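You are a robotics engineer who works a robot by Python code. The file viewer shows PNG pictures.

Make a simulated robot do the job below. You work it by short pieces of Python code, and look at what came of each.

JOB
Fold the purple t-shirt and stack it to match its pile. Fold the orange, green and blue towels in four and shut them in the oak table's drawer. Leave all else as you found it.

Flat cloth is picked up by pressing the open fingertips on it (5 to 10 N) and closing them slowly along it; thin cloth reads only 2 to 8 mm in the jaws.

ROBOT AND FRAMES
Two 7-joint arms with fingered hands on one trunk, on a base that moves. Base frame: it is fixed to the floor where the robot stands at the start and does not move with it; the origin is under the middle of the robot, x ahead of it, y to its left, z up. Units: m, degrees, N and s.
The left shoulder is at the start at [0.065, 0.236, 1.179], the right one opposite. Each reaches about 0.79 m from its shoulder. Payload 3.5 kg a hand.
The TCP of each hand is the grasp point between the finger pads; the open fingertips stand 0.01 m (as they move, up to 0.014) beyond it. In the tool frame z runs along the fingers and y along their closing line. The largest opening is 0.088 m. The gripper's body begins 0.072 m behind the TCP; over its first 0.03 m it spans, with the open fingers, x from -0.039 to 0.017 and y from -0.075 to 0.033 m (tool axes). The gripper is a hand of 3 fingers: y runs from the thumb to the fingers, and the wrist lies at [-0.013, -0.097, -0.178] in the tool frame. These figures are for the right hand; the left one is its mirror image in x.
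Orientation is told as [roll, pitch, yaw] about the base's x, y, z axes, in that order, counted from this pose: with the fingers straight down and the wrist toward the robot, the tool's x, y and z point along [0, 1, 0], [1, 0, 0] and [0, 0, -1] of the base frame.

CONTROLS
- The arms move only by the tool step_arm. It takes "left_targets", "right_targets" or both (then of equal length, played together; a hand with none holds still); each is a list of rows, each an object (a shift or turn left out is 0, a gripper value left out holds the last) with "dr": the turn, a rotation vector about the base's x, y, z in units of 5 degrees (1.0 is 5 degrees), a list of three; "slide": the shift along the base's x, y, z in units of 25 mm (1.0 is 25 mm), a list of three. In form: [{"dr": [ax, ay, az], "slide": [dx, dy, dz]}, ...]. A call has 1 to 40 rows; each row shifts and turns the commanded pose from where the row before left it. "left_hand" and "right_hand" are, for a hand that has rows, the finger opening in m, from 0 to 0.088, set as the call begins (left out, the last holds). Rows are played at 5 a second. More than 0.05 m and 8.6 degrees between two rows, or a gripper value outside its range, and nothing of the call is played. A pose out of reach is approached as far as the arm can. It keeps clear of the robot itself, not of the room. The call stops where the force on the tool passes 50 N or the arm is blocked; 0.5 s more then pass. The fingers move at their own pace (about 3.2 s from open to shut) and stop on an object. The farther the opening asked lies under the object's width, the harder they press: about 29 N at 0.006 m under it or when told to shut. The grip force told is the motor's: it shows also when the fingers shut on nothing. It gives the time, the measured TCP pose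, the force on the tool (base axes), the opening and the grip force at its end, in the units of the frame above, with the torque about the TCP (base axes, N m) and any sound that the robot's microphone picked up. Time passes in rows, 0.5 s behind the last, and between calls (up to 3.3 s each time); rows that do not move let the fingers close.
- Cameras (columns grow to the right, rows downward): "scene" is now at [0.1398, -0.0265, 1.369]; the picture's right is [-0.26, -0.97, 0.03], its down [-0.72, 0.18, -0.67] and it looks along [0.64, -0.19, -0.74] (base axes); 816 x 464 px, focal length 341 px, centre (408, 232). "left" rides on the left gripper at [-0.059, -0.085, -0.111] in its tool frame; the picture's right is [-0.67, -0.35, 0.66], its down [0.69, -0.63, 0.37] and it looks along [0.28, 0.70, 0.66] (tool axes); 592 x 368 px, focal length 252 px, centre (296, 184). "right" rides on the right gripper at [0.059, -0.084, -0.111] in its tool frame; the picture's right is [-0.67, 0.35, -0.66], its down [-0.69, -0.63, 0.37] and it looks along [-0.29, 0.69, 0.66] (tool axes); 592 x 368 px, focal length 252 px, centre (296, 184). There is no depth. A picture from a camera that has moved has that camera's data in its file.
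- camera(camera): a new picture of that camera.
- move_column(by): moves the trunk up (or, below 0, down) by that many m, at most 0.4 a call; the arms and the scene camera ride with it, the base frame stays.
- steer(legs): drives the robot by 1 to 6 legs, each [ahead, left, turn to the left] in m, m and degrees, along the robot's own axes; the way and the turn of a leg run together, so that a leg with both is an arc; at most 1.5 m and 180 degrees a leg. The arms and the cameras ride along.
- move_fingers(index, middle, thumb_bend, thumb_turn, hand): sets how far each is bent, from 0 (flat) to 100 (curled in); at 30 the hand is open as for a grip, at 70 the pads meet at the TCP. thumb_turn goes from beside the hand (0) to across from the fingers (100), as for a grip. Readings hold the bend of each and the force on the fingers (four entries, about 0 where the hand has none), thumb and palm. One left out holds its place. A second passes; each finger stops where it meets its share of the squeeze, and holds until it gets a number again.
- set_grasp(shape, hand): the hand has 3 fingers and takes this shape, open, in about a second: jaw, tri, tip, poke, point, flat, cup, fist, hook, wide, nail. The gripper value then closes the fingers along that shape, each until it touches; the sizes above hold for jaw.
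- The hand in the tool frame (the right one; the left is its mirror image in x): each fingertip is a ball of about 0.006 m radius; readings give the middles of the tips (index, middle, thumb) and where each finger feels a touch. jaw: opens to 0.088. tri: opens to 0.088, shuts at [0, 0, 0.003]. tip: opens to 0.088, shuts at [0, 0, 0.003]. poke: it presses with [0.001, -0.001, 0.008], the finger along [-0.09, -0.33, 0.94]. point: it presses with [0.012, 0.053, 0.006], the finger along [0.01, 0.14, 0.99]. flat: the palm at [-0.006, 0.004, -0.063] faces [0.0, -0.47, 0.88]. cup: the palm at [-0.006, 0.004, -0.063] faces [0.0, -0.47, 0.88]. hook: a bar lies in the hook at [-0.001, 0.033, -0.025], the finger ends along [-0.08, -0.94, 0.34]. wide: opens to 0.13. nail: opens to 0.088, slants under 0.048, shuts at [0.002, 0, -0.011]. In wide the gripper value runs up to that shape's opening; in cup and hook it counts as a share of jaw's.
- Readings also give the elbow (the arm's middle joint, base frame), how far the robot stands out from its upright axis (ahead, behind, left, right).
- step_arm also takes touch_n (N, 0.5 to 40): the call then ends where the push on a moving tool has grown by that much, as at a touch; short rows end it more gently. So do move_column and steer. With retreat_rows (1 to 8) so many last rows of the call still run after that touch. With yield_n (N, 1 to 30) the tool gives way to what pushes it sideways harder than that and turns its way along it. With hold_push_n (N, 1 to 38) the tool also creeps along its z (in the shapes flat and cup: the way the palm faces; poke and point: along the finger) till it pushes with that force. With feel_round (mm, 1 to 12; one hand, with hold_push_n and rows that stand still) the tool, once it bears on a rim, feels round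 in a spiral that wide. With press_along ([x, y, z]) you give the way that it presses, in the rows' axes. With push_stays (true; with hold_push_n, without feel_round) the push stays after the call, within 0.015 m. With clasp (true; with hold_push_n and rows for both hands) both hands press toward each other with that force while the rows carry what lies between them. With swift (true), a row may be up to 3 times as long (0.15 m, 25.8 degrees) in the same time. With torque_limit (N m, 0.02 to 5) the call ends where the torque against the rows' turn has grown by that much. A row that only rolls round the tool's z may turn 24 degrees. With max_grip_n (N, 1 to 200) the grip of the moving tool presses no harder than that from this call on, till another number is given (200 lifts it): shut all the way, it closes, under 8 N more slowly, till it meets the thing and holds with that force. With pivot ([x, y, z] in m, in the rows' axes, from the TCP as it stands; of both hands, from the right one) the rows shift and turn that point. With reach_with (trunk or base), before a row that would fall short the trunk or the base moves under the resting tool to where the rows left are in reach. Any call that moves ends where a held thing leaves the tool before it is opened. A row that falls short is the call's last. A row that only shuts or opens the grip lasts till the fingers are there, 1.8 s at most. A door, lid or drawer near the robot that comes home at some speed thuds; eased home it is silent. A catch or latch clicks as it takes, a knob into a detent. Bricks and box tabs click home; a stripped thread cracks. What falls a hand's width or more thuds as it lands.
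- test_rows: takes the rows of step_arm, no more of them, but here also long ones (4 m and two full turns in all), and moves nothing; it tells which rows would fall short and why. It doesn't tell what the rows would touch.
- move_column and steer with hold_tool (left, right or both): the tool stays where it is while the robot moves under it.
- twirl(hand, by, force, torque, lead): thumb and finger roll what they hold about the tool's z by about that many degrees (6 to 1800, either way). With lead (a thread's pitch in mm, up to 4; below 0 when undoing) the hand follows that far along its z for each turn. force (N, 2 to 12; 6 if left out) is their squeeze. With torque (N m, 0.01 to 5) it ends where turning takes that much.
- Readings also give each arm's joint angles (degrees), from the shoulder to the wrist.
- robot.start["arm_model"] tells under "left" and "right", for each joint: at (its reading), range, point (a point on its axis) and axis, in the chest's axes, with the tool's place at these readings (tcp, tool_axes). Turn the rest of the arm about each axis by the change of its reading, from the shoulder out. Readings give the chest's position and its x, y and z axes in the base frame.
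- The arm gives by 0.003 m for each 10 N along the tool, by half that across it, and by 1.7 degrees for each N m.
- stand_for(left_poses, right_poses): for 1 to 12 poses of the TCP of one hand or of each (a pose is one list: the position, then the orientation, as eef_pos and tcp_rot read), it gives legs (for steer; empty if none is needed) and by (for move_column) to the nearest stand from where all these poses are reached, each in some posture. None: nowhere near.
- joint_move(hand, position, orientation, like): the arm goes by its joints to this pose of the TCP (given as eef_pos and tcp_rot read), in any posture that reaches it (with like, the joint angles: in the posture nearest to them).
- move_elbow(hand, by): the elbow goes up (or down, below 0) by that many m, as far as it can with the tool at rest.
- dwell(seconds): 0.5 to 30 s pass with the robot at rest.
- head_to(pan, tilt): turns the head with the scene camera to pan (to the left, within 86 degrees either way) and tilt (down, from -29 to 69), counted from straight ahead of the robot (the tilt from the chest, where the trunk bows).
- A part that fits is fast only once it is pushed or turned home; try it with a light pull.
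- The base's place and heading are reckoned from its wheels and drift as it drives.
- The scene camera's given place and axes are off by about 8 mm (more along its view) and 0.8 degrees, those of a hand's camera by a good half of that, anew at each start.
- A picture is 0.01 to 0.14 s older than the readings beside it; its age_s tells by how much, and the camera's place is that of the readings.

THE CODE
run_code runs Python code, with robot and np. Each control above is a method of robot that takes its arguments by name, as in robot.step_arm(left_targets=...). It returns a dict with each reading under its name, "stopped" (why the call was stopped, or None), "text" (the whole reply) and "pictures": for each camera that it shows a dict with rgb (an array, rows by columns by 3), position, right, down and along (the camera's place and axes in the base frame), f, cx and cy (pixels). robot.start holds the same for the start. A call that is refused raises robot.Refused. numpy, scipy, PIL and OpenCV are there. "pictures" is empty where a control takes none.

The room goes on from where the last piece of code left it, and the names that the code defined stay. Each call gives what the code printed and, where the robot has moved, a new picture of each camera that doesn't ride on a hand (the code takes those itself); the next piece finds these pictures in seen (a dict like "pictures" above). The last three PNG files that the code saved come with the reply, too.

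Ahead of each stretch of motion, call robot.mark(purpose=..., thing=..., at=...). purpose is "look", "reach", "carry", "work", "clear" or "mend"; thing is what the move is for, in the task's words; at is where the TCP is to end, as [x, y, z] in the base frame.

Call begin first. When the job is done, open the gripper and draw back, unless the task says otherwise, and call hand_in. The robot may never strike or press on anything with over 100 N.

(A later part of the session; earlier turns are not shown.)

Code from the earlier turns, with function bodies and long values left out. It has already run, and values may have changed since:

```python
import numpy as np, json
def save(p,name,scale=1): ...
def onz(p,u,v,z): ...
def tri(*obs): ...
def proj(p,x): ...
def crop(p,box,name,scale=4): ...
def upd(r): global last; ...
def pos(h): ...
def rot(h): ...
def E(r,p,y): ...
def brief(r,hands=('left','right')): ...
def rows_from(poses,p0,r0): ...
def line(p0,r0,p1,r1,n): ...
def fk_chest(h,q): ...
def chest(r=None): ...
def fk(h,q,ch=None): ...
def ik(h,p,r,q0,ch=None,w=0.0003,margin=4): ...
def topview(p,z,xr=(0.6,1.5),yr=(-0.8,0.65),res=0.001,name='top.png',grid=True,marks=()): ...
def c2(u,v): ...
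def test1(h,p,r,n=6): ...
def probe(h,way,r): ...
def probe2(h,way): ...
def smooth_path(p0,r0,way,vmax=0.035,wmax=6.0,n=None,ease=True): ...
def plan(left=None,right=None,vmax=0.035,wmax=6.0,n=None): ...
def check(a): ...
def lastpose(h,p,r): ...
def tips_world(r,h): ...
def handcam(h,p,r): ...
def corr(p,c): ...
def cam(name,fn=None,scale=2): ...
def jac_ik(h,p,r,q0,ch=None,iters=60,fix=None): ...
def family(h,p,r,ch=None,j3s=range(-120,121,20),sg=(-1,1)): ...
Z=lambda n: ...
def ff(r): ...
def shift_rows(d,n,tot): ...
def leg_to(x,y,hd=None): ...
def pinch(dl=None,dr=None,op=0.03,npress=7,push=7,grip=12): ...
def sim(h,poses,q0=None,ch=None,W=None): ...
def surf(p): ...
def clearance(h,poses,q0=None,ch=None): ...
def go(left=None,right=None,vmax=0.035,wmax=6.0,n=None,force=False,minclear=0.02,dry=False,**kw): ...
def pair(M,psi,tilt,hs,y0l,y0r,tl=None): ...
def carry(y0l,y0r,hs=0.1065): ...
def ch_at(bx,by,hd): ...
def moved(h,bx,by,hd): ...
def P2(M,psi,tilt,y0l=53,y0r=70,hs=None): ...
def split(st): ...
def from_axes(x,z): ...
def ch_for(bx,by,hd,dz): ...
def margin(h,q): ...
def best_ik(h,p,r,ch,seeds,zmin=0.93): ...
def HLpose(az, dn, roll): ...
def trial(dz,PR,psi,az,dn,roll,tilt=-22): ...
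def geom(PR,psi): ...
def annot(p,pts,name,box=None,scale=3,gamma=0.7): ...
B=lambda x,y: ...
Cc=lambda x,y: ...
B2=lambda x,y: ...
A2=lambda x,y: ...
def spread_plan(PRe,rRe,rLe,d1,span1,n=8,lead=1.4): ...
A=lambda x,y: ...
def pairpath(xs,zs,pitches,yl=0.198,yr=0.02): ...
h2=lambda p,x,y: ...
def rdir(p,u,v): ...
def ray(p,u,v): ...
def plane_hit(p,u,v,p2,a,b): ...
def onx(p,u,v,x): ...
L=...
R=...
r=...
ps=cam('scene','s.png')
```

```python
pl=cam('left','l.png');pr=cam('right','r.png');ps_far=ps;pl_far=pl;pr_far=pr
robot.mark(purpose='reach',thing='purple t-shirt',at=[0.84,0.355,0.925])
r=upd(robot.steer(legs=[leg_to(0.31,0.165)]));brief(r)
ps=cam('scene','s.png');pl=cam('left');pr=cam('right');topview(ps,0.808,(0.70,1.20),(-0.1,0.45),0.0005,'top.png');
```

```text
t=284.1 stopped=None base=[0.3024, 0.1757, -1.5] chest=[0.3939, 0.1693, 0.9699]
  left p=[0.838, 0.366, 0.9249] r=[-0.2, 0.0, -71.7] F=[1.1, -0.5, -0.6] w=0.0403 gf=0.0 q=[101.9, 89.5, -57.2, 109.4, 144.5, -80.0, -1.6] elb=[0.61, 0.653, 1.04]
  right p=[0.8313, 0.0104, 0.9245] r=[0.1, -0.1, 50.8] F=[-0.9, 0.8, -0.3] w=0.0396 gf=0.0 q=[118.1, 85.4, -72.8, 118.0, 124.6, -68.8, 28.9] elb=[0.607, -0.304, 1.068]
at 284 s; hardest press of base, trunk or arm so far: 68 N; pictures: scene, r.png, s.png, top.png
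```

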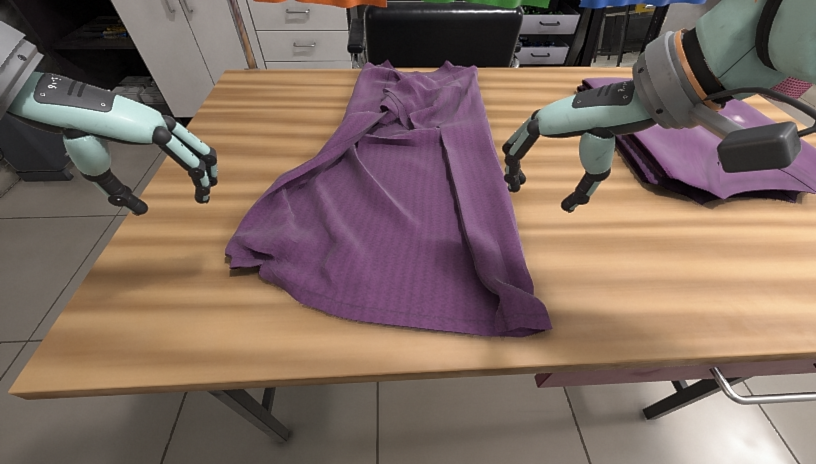

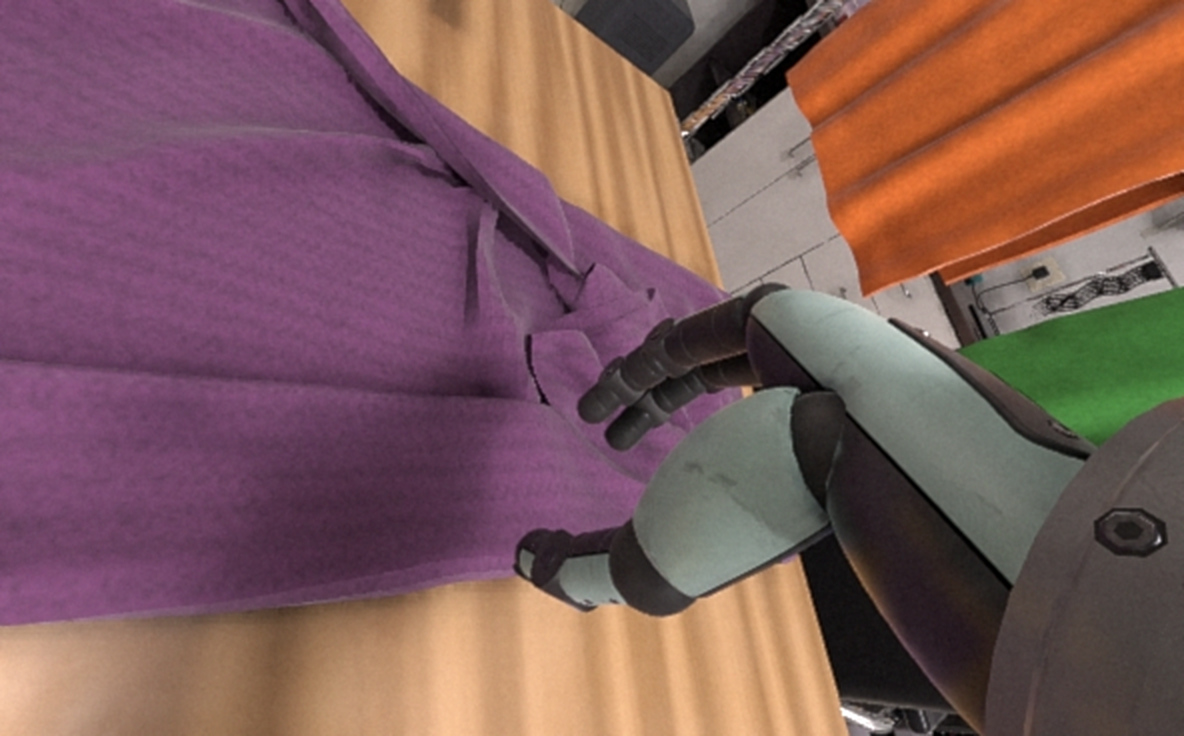

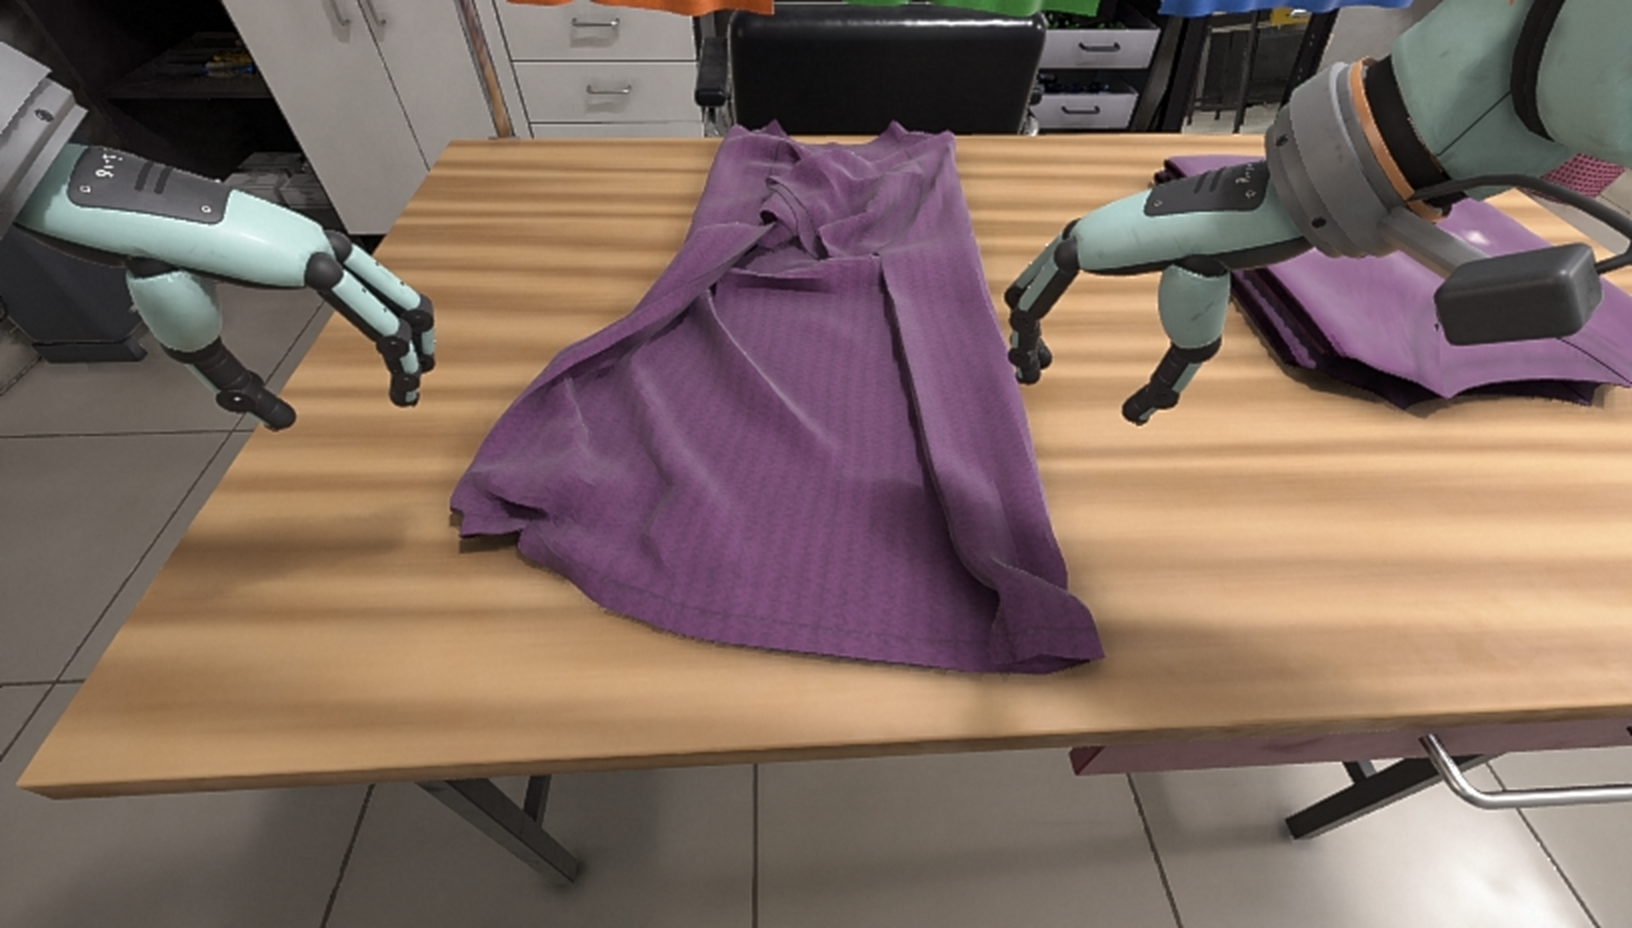

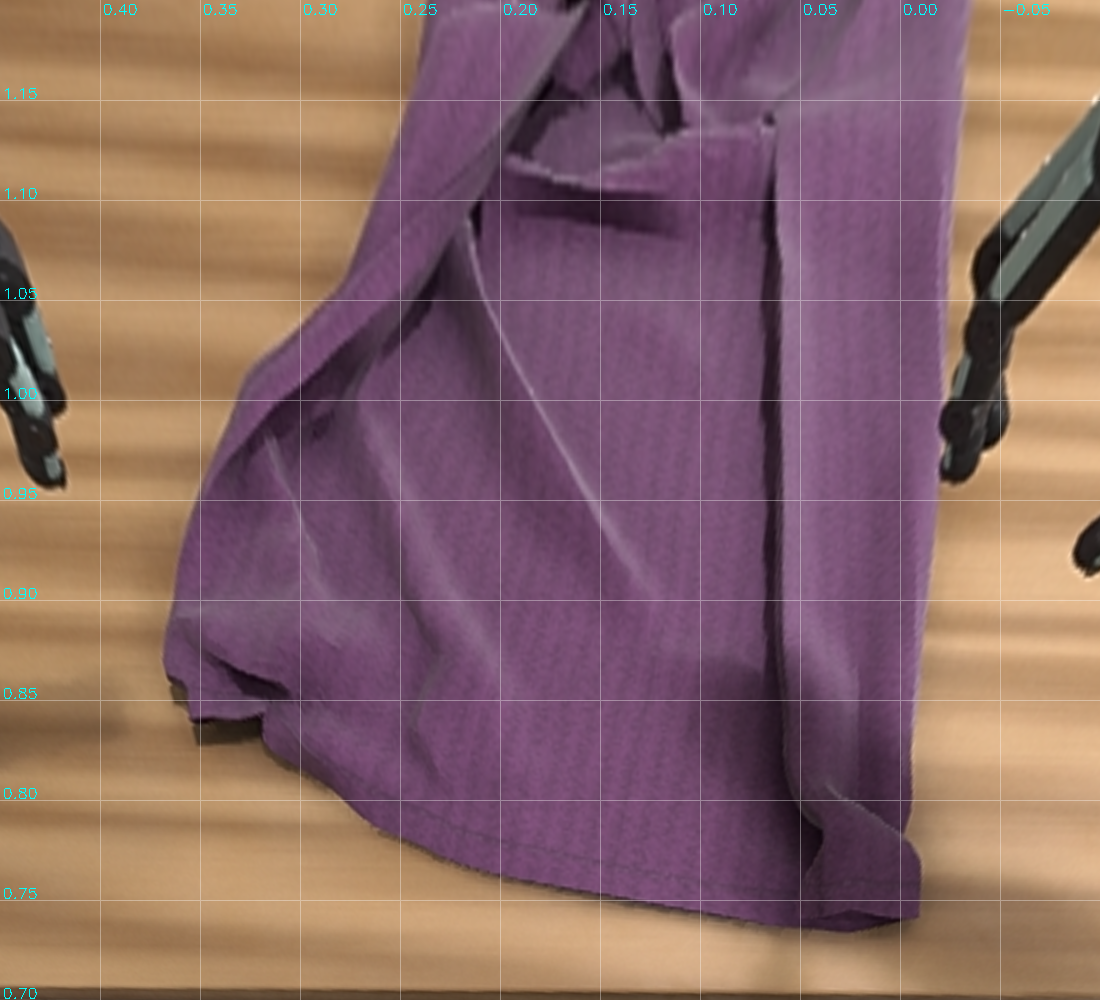

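```python
save(pl,'l.png',2);save(pr,'r.png',2)
annot(ps,[],'a.png',(200,220,580,350),4,0.6)
print(tri(h2(ps,770,180),h2(ps_far,760,322)),tri(h2(ps,762,215),h2(ps_far,750,380)))
for h,pp,rr_ in (('left',[0.755,0.175,0.83],E(0,0,-70)),('right',[0.745,0.09,0.825],E(0,0,70)),('right',[0.755,-0.01,0.812],E(0,0,60)),('left',[0.765,0.255,0.812],E(0,0,-35)),('right',[0.745,0.01,0.812],E(0,0,35))):
    print(h,pp);go(**{h:[(np.array(pp),rr_)]},dry=True)
```

```text
(array([1.2208, 0.1592, 0.84  ]), [0.0006, 0.0006]) (array([1.1598, 0.1674, 0.8377]), [0.0008, 0.0008])
left [0.755, 0.175, 0.83]
clear left 0.142 (8, np.float64(0.0)) end q [107.  62. -70. 129.  99. -65.  46.] elbow [0.719 0.557 1.006] maxerr 0.0
rows 9 ok True
right [0.745, 0.09, 0.825]
clear right 0.149 (6, np.float64(1.0)) end q [108.  76. -76. 134. 105. -55.  29.] elbow [ 0.651 -0.282  1.031] maxerr 0.0
rows 7 ok True
right [0.755, -0.01, 0.812]
clear right 0.136 (5, np.float64(1.0)) end q [101.  96. -76. 137. 109. -49.  16.] elbow [ 0.561 -0.336  1.039] maxerr 0.0
rows 6 ok True
left [0.765, 0.255, 0.812]
clear left 0.136 (8, np.float64(1.0)) end q [104.  74. -72. 142.  85. -79.  89.] elbow [0.68  0.607 1.013] maxerr 0.0002
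rows 9 ok True
right [0.745, 0.01, 0.812]
clear right 0.097 (5, np.float64(0.4)) end q [ 65.  76. -29. 144.  97. -91.  71.] elbow [ 0.598 -0.325  0.925] maxerr 0.0031
rows 6 ok True
at 284 s; hardest press of base, trunk or arm so far: 68 N; pictures: scene, l.png, r.png, a.png
```

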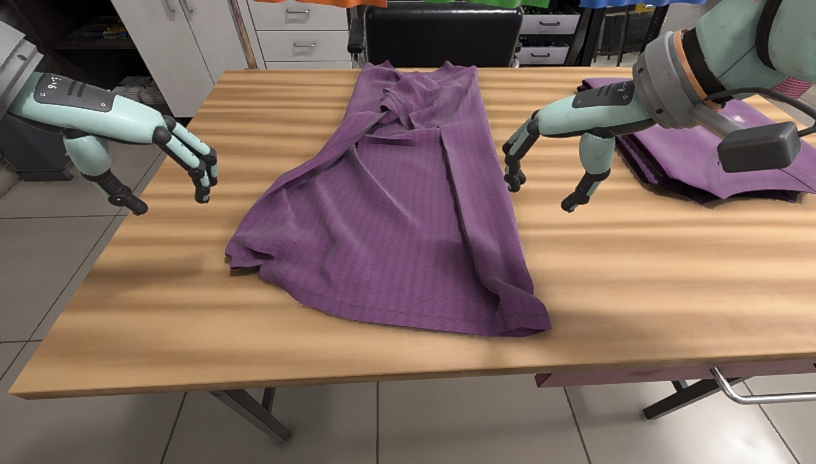

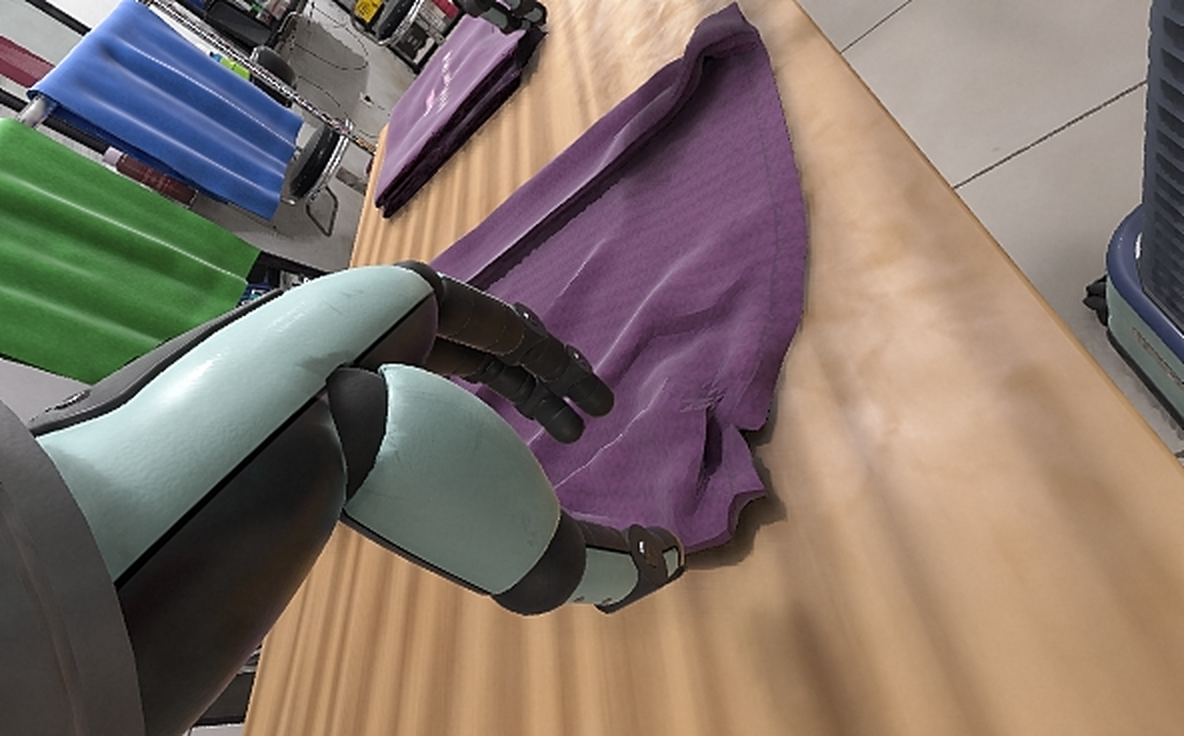

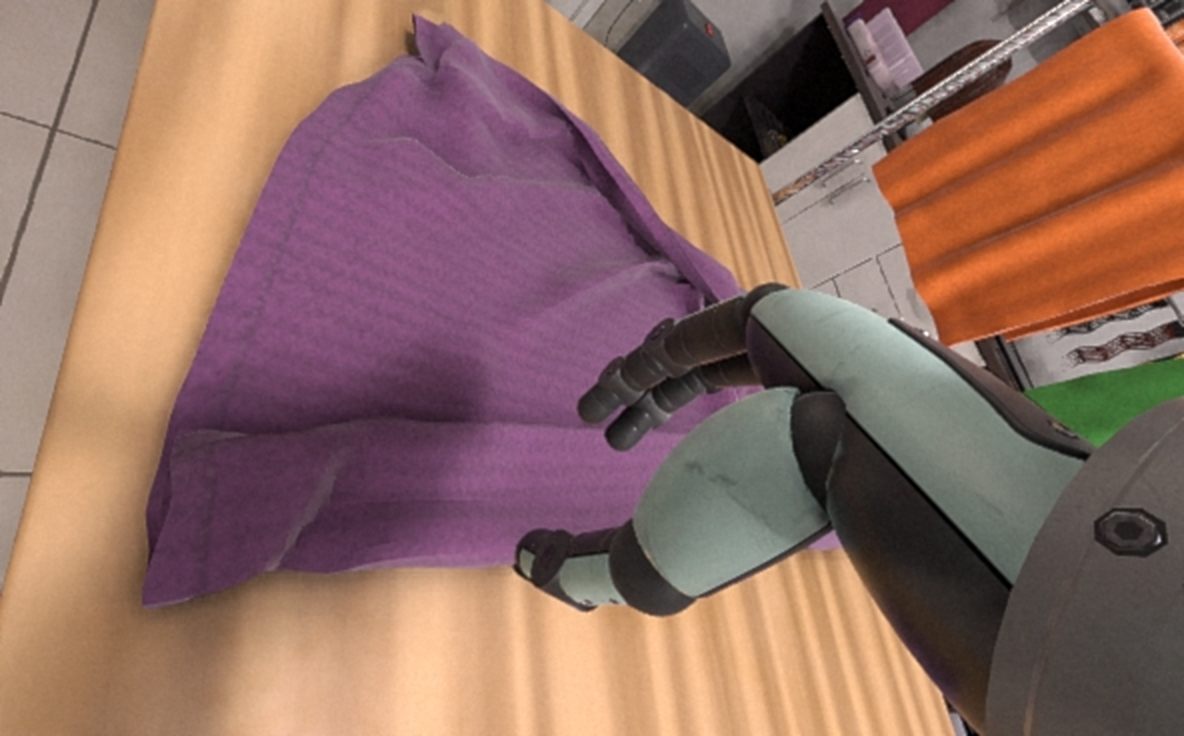

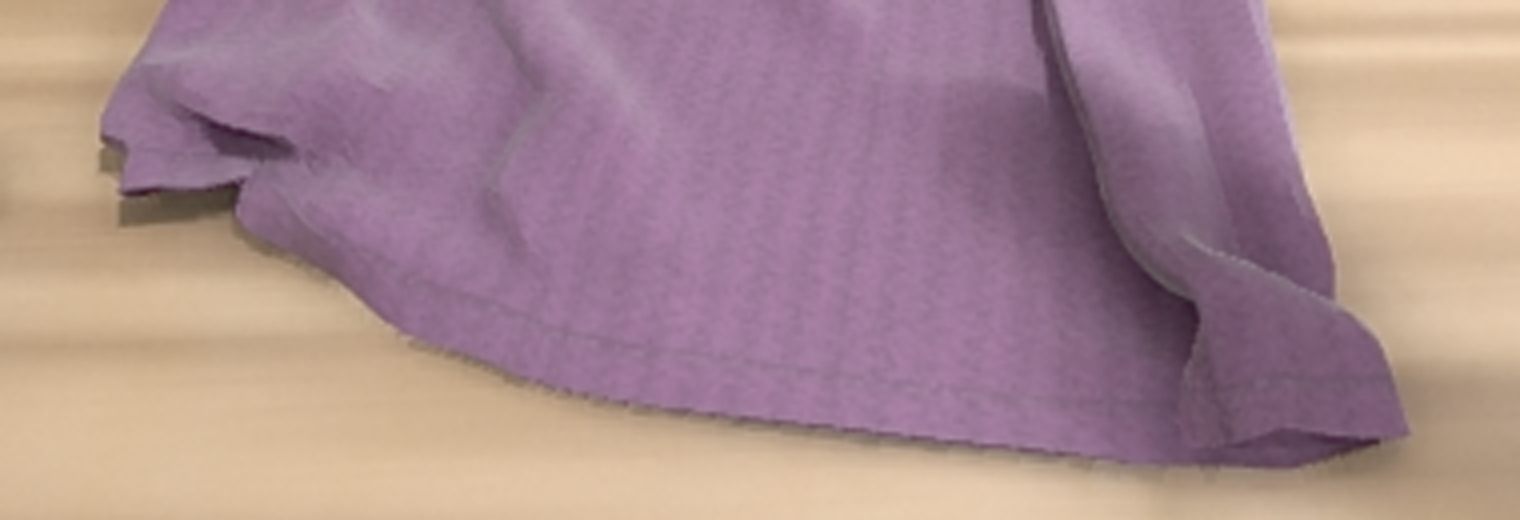

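```python
print(tri(h2(ps,1103,657),h2(pr,143,606),h2(pl,736,3)),tri(h2(ps,462,537),h2(pl,766,493),h2(pr,413,14)))
robot.mark(purpose='reach',thing='purple t-shirt',at=[0.866,0.37,0.812])
L=[(np.array([0.858,0.37,0.87]),E(0,0,-78)),(np.array([0.864,0.370,0.819]),E(0,0,-80))]
R=[(np.array([0.765,-0.008,0.88]),E(0,0,62)),(np.array([0.750,-0.012,0.822]),E(0,0,68))]
r=go(left=L,right=R,vmax=0.025)
ps=cam('scene','s.png');pl=cam('left','l.png');pr=cam('right','r.png')
```

```text
(array([ 0.7389, -0.0047,  0.8141]), [0.0004, 0.0002, 0.0002]) (array([0.8343, 0.3511, 0.8163]), [0.002, 0.0011, 0.0017])
t=286.7 stopped=None base=[0.3026, 0.1757, -1.5] chest=[0.3935, 0.1692, 0.97]
  left p=[0.8633, 0.3701, 0.8195] r=[0.0, -0.1, -80.1] F=[-0.8, -0.8, 0.4] w=0.0403 gf=0.1 q=[87.6, 83.0, -57.6, 104.7, 138.4, -72.8, -20.8] elb=[0.631, 0.649, 0.991]
  right p=[0.7498, -0.0119, 0.8222] r=[0.1, -0.2, 68.2] F=[-0.5, -0.1, 1.7] w=0.0396 gf=0.1 q=[99.8, 96.6, -72.4, 134.9, 120.7, -52.3, 2.7] elb=[0.555, -0.34, 1.039]
at 287 s; hardest press of base, trunk or arm so far: 68 N; pictures: scene, s.png, l.png, r.png
```

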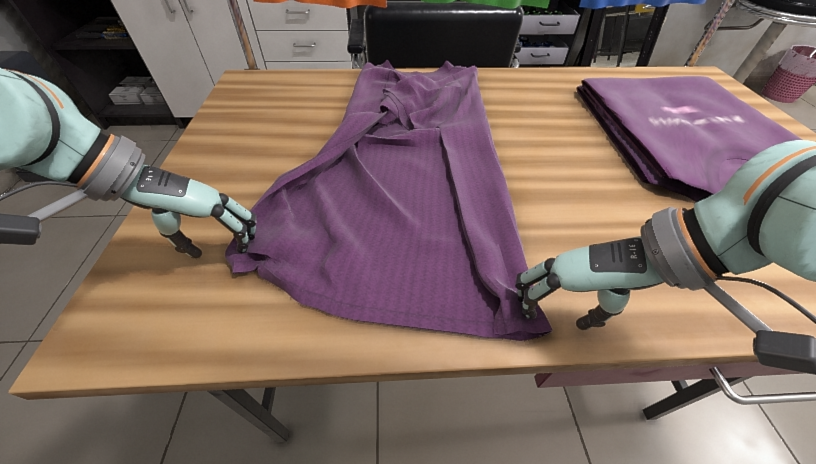

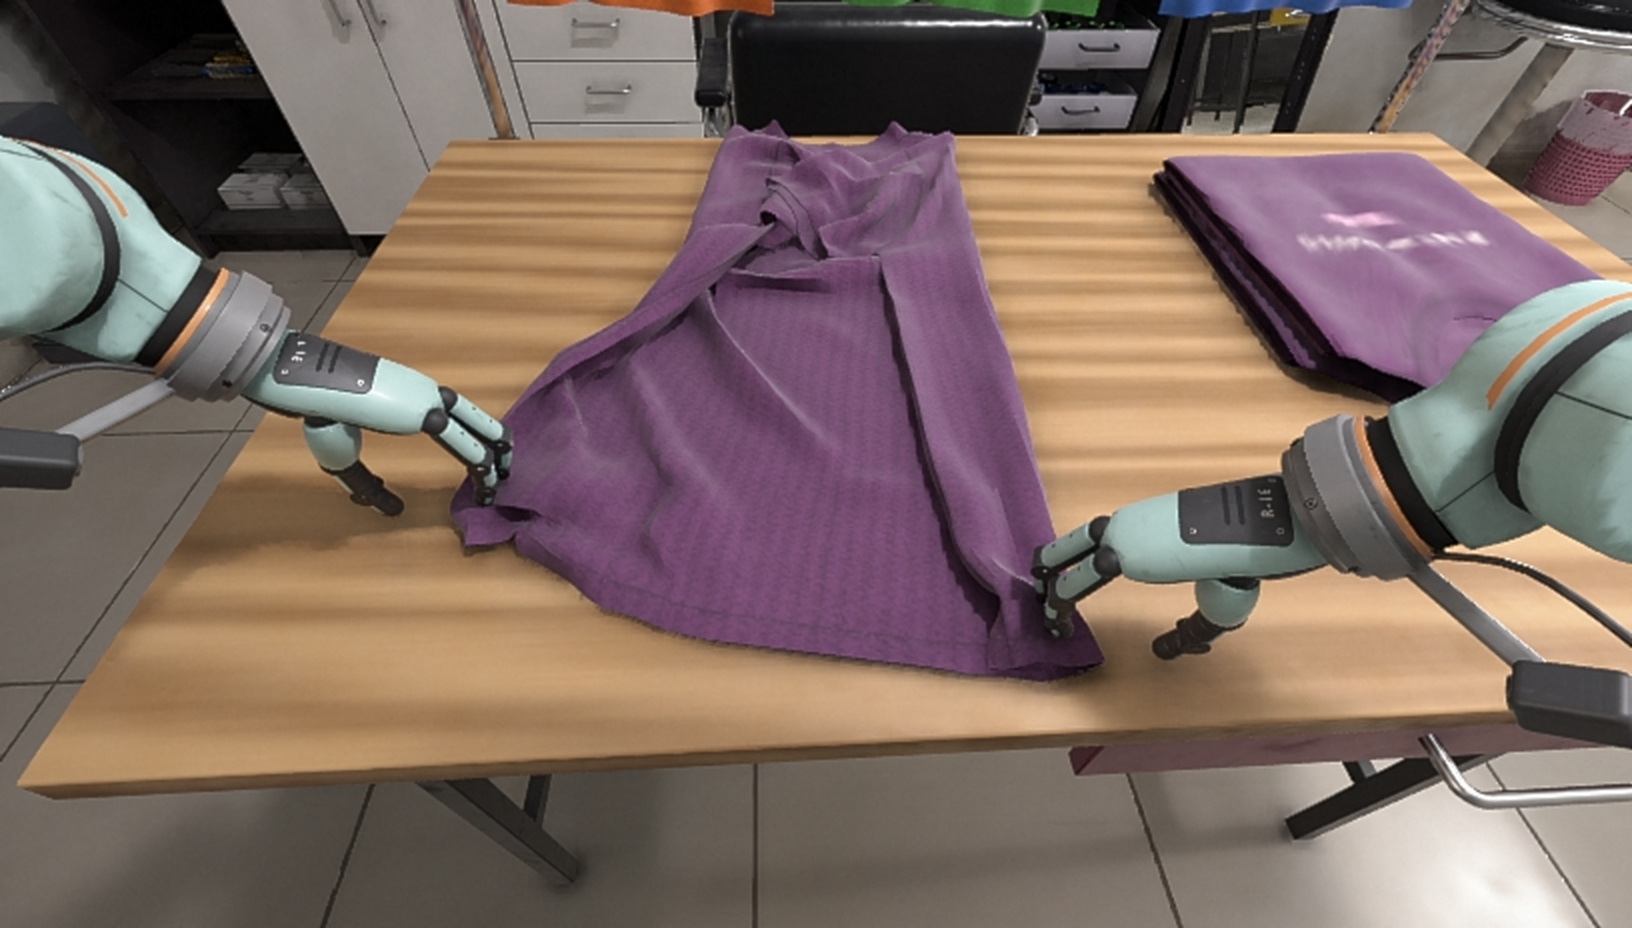

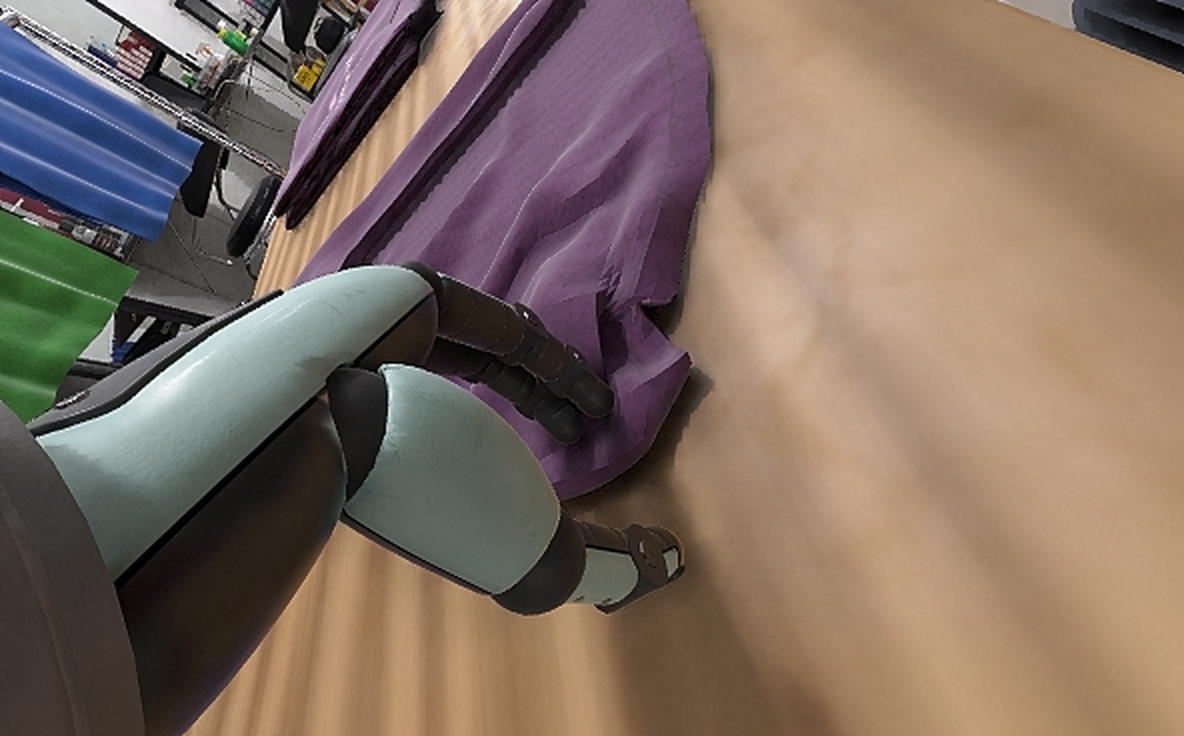

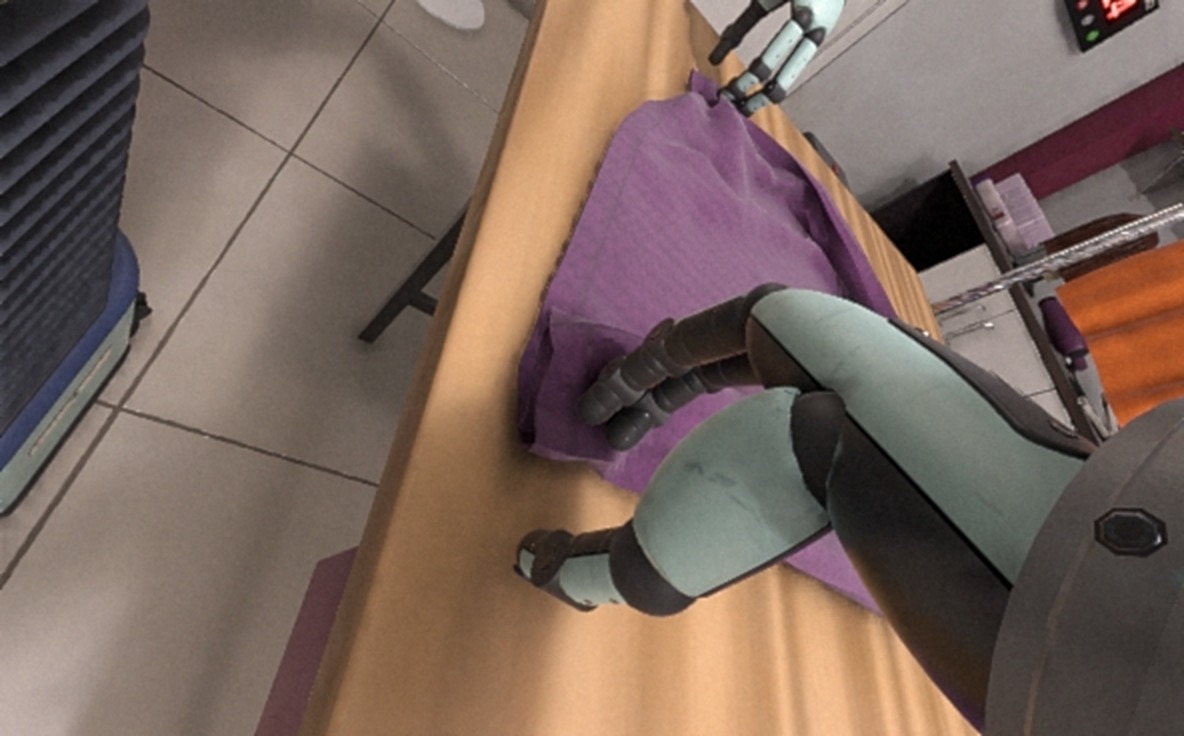

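```python
robot.mark(purpose='work',thing='purple t-shirt',at=[0.775,0.2,0.83])
r=pinch(dl=np.array([0.002,-0.012,0]),dr=np.array([0.002,0.005,0]),op=0.04,grip=15)
L=[(np.array([0.85,0.358,0.835]),E(0,0,-80)),(np.array([0.818,0.342,0.862]),E(0,0,-82)),(np.array([0.788,0.28,0.885]),E(-4,0,-84)),(np.array([0.776,0.228,0.865]),E(-10,0,-86)),(np.array([0.774,0.2,0.83]),E(-16,0,-88))]
r=go(left=L,vmax=0.022)
ps=cam('scene','s.png');topview(ps,0.812,(0.70,1.30),(-0.1,0.45),0.0005,'top.png');pr=cam('right','r.png')
```

```text
t=288.6 stopped=None base=[0.3026, 0.1757, -1.5] chest=[0.3925, 0.169, 0.9702]
  left p=[0.8632, 0.3694, 0.8116] r=[0.1, -0.5, -80.1] F=[-1.4, -0.3, 9.2] w=0.0392 gf=0.1 q=[86.2, 82.6, -57.4, 104.7, 137.6, -71.4, -22.0] elb=[0.631, 0.649, 0.986]
  right p=[0.7495, -0.0119, 0.8156] r=[0.0, -0.3, 68.2] F=[-0.4, 0.1, 2.2] w=0.04 gf=0.1 q=[98.8, 96.1, -72.9, 134.9, 119.1, -51.3, 2.6] elb=[0.557, -0.339, 1.036]
t=290.1 stopped=None base=[0.3026, 0.1757, -1.5] chest=[0.3924, 0.1693, 0.9702]
  left p=[0.8628, 0.3694, 0.8114] r=[0.1, -0.4, -80.0] F=[-1.2, 0.2, 6.7] w=0.0407 gf=0.1 q=[86.3, 82.6, -57.5, 104.8, 137.4, -71.5, -21.7] elb=[0.631, 0.649, 0.986]
  right p=[0.7501, -0.0112, 0.8129] r=[0.1, -0.4, 68.2] F=[-0.6, -0.6, 5.0] w=0.04 gf=0.0 q=[98.4, 95.9, -73.0, 134.8, 118.5, -50.8, 2.5] elb=[0.558, -0.339, 1.035]
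t=292.6 stopped=None base=[0.3026, 0.1757, -1.5] chest=[0.3926, 0.1691, 0.9702]
  left p=[0.8652, 0.3577, 0.8126] r=[0.2, -0.2, -80.0] F=[2.0, 0.6, 8.3] w=0.0 gf=15.0 q=[87.5, 80.9, -57.9, 104.7, 135.9, -71.5, -19.5] elb=[0.639, 0.643, 0.985]
  right p=[0.7519, -0.0065, 0.8123] r=[0.0, -0.3, 68.1] F=[1.2, 0.0, 5.7] w=0.0 gf=14.9 q=[98.7, 94.7, -73.0, 134.6, 117.4, -51.0, 4.1] elb=[0.564, -0.337, 1.033]
   tips left [[-0.0071, 0.0035, 0.0044], [0.0068, 0.0028, 0.0056], [-0.0011, -0.0068, 0.004]]
   tips right [[0.0061, 0.0014, 0.0035], [-0.008, -0.0007, 0.0035], [-0.0001, -0.0093, 0.004]]
t=296.6 stopped=None base=[0.3026, 0.1756, -1.5] chest=[0.3928, 0.1689, 0.9713]
  left p=[0.7738, 0.2013, 0.8267] r=[-16.3, 0.2, -88.2] F=[-1.4, 0.2, 0.0] w=0.0 gf=15.1 q=[98.3, 60.9, -63.8, 109.7, 137.9, -73.9, 4.6] elb=[0.713, 0.562, 0.976]
at 297 s; hardest press of base, trunk or arm so far: 68 N; pictures: scene, s.png, top.png, r.png
```

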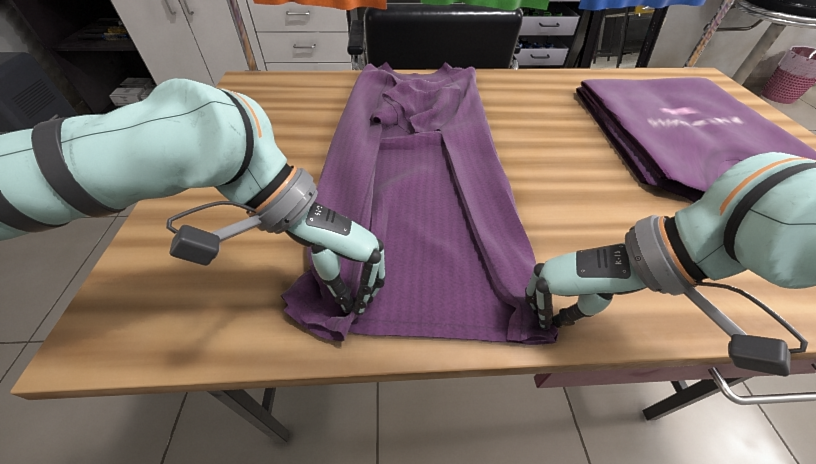

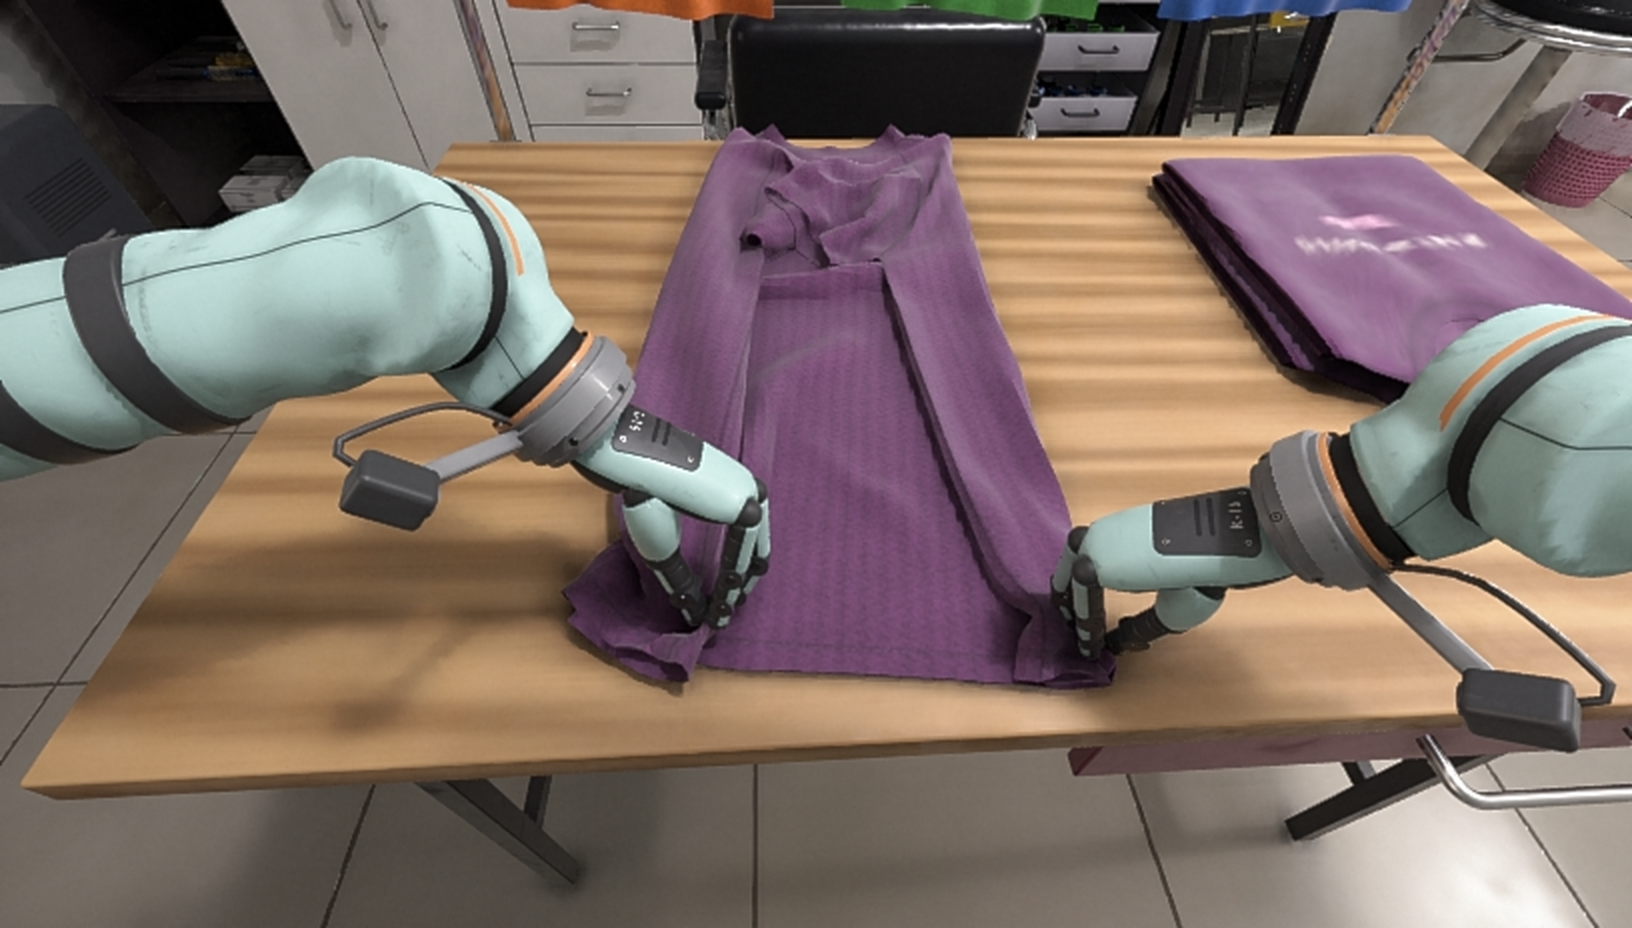

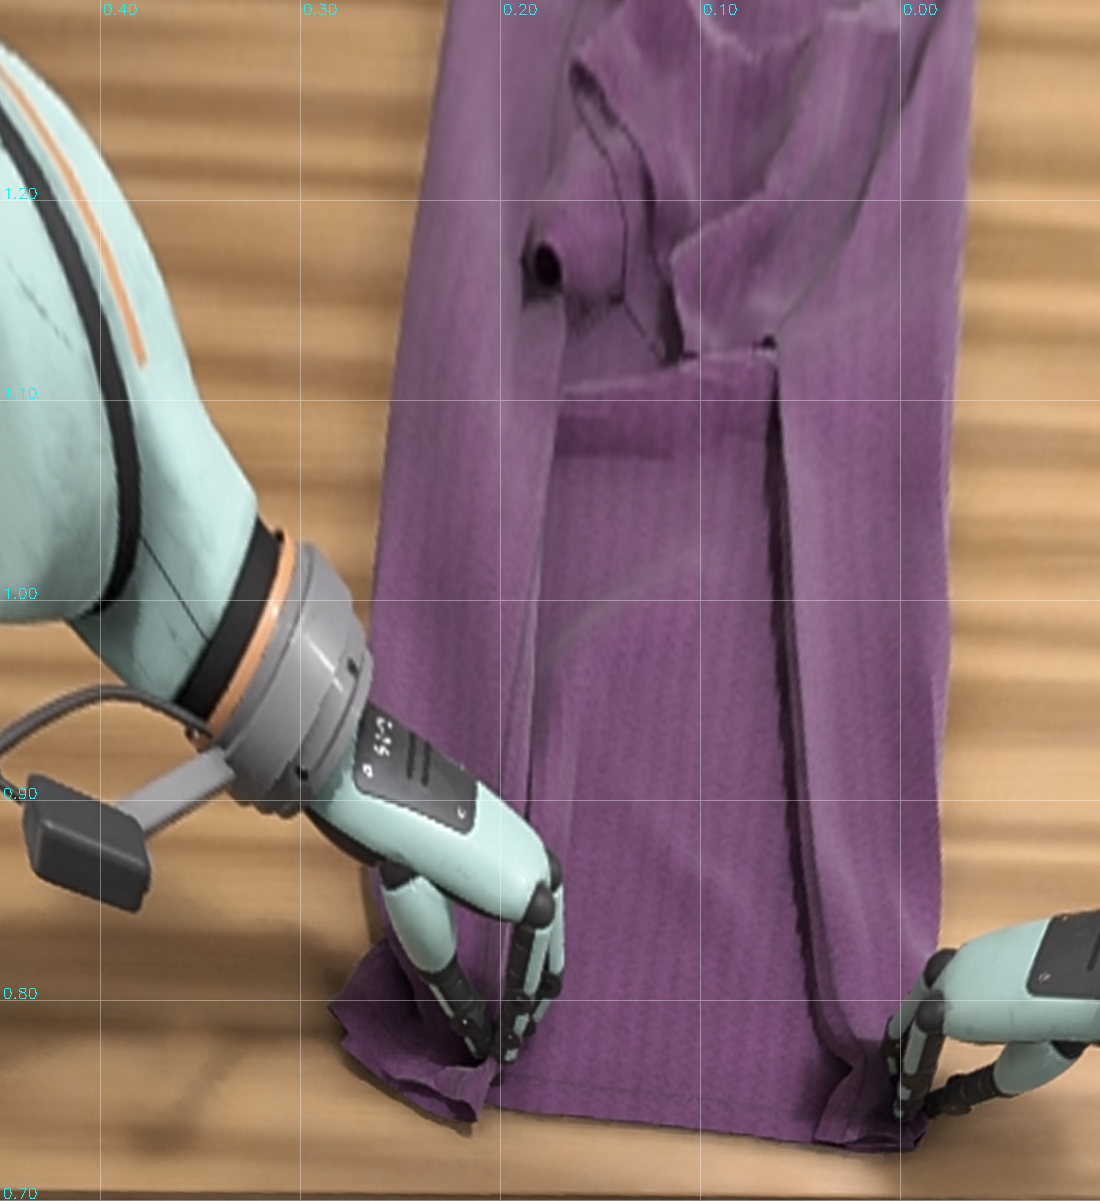

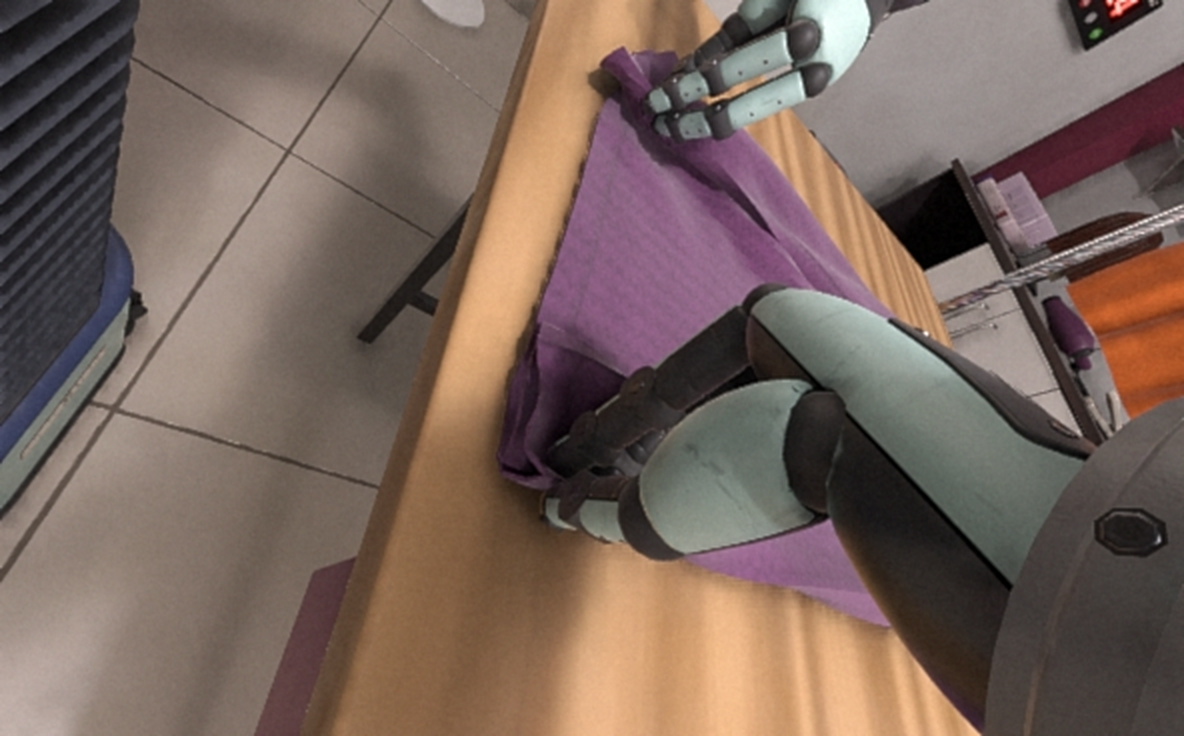

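```python
robot.mark(purpose='work',thing='purple t-shirt',at=[0.752,0.045,0.862])
L=[(np.array([0.772,0.188,0.826]),E(-18,0,-88))]
R=[(np.array([0.752,0.003,0.842]),E(0,0,70)),(np.array([0.752,0.04,0.86]),E(5,0,75))]
r=go(left=L,right=R,vmax=0.018)
ps=cam('scene');annot(ps,[],'a.png',(250,200,620,370),4,0.6);pr=cam('right','r.png');pl=cam('left','l.png')
```

```text
t=298.3 stopped=None base=[0.3026, 0.1756, -1.6] chest=[0.3936, 0.1689, 0.9712]
  left p=[0.7729, 0.1871, 0.8263] r=[-17.9, 0.0, -87.9] F=[-0.2, -0.1, -0.5] w=0.0 gf=14.7 q=[99.0, 58.4, -64.3, 108.2, 138.0, -73.5, 6.1] elb=[0.72, 0.551, 0.974]
  right p=[0.7524, 0.0396, 0.8593] r=[4.9, 0.3, 75.0] F=[-0.2, -1.2, 0.8] w=0.0 gf=14.9 q=[106.0, 84.9, -69.6, 128.0, 131.8, -62.1, 6.1] elb=[0.61, -0.311, 1.039]
at 300 s; hardest press of base, trunk or arm so far: 68 N; pictures: scene, a.png, r.png, l.png
```

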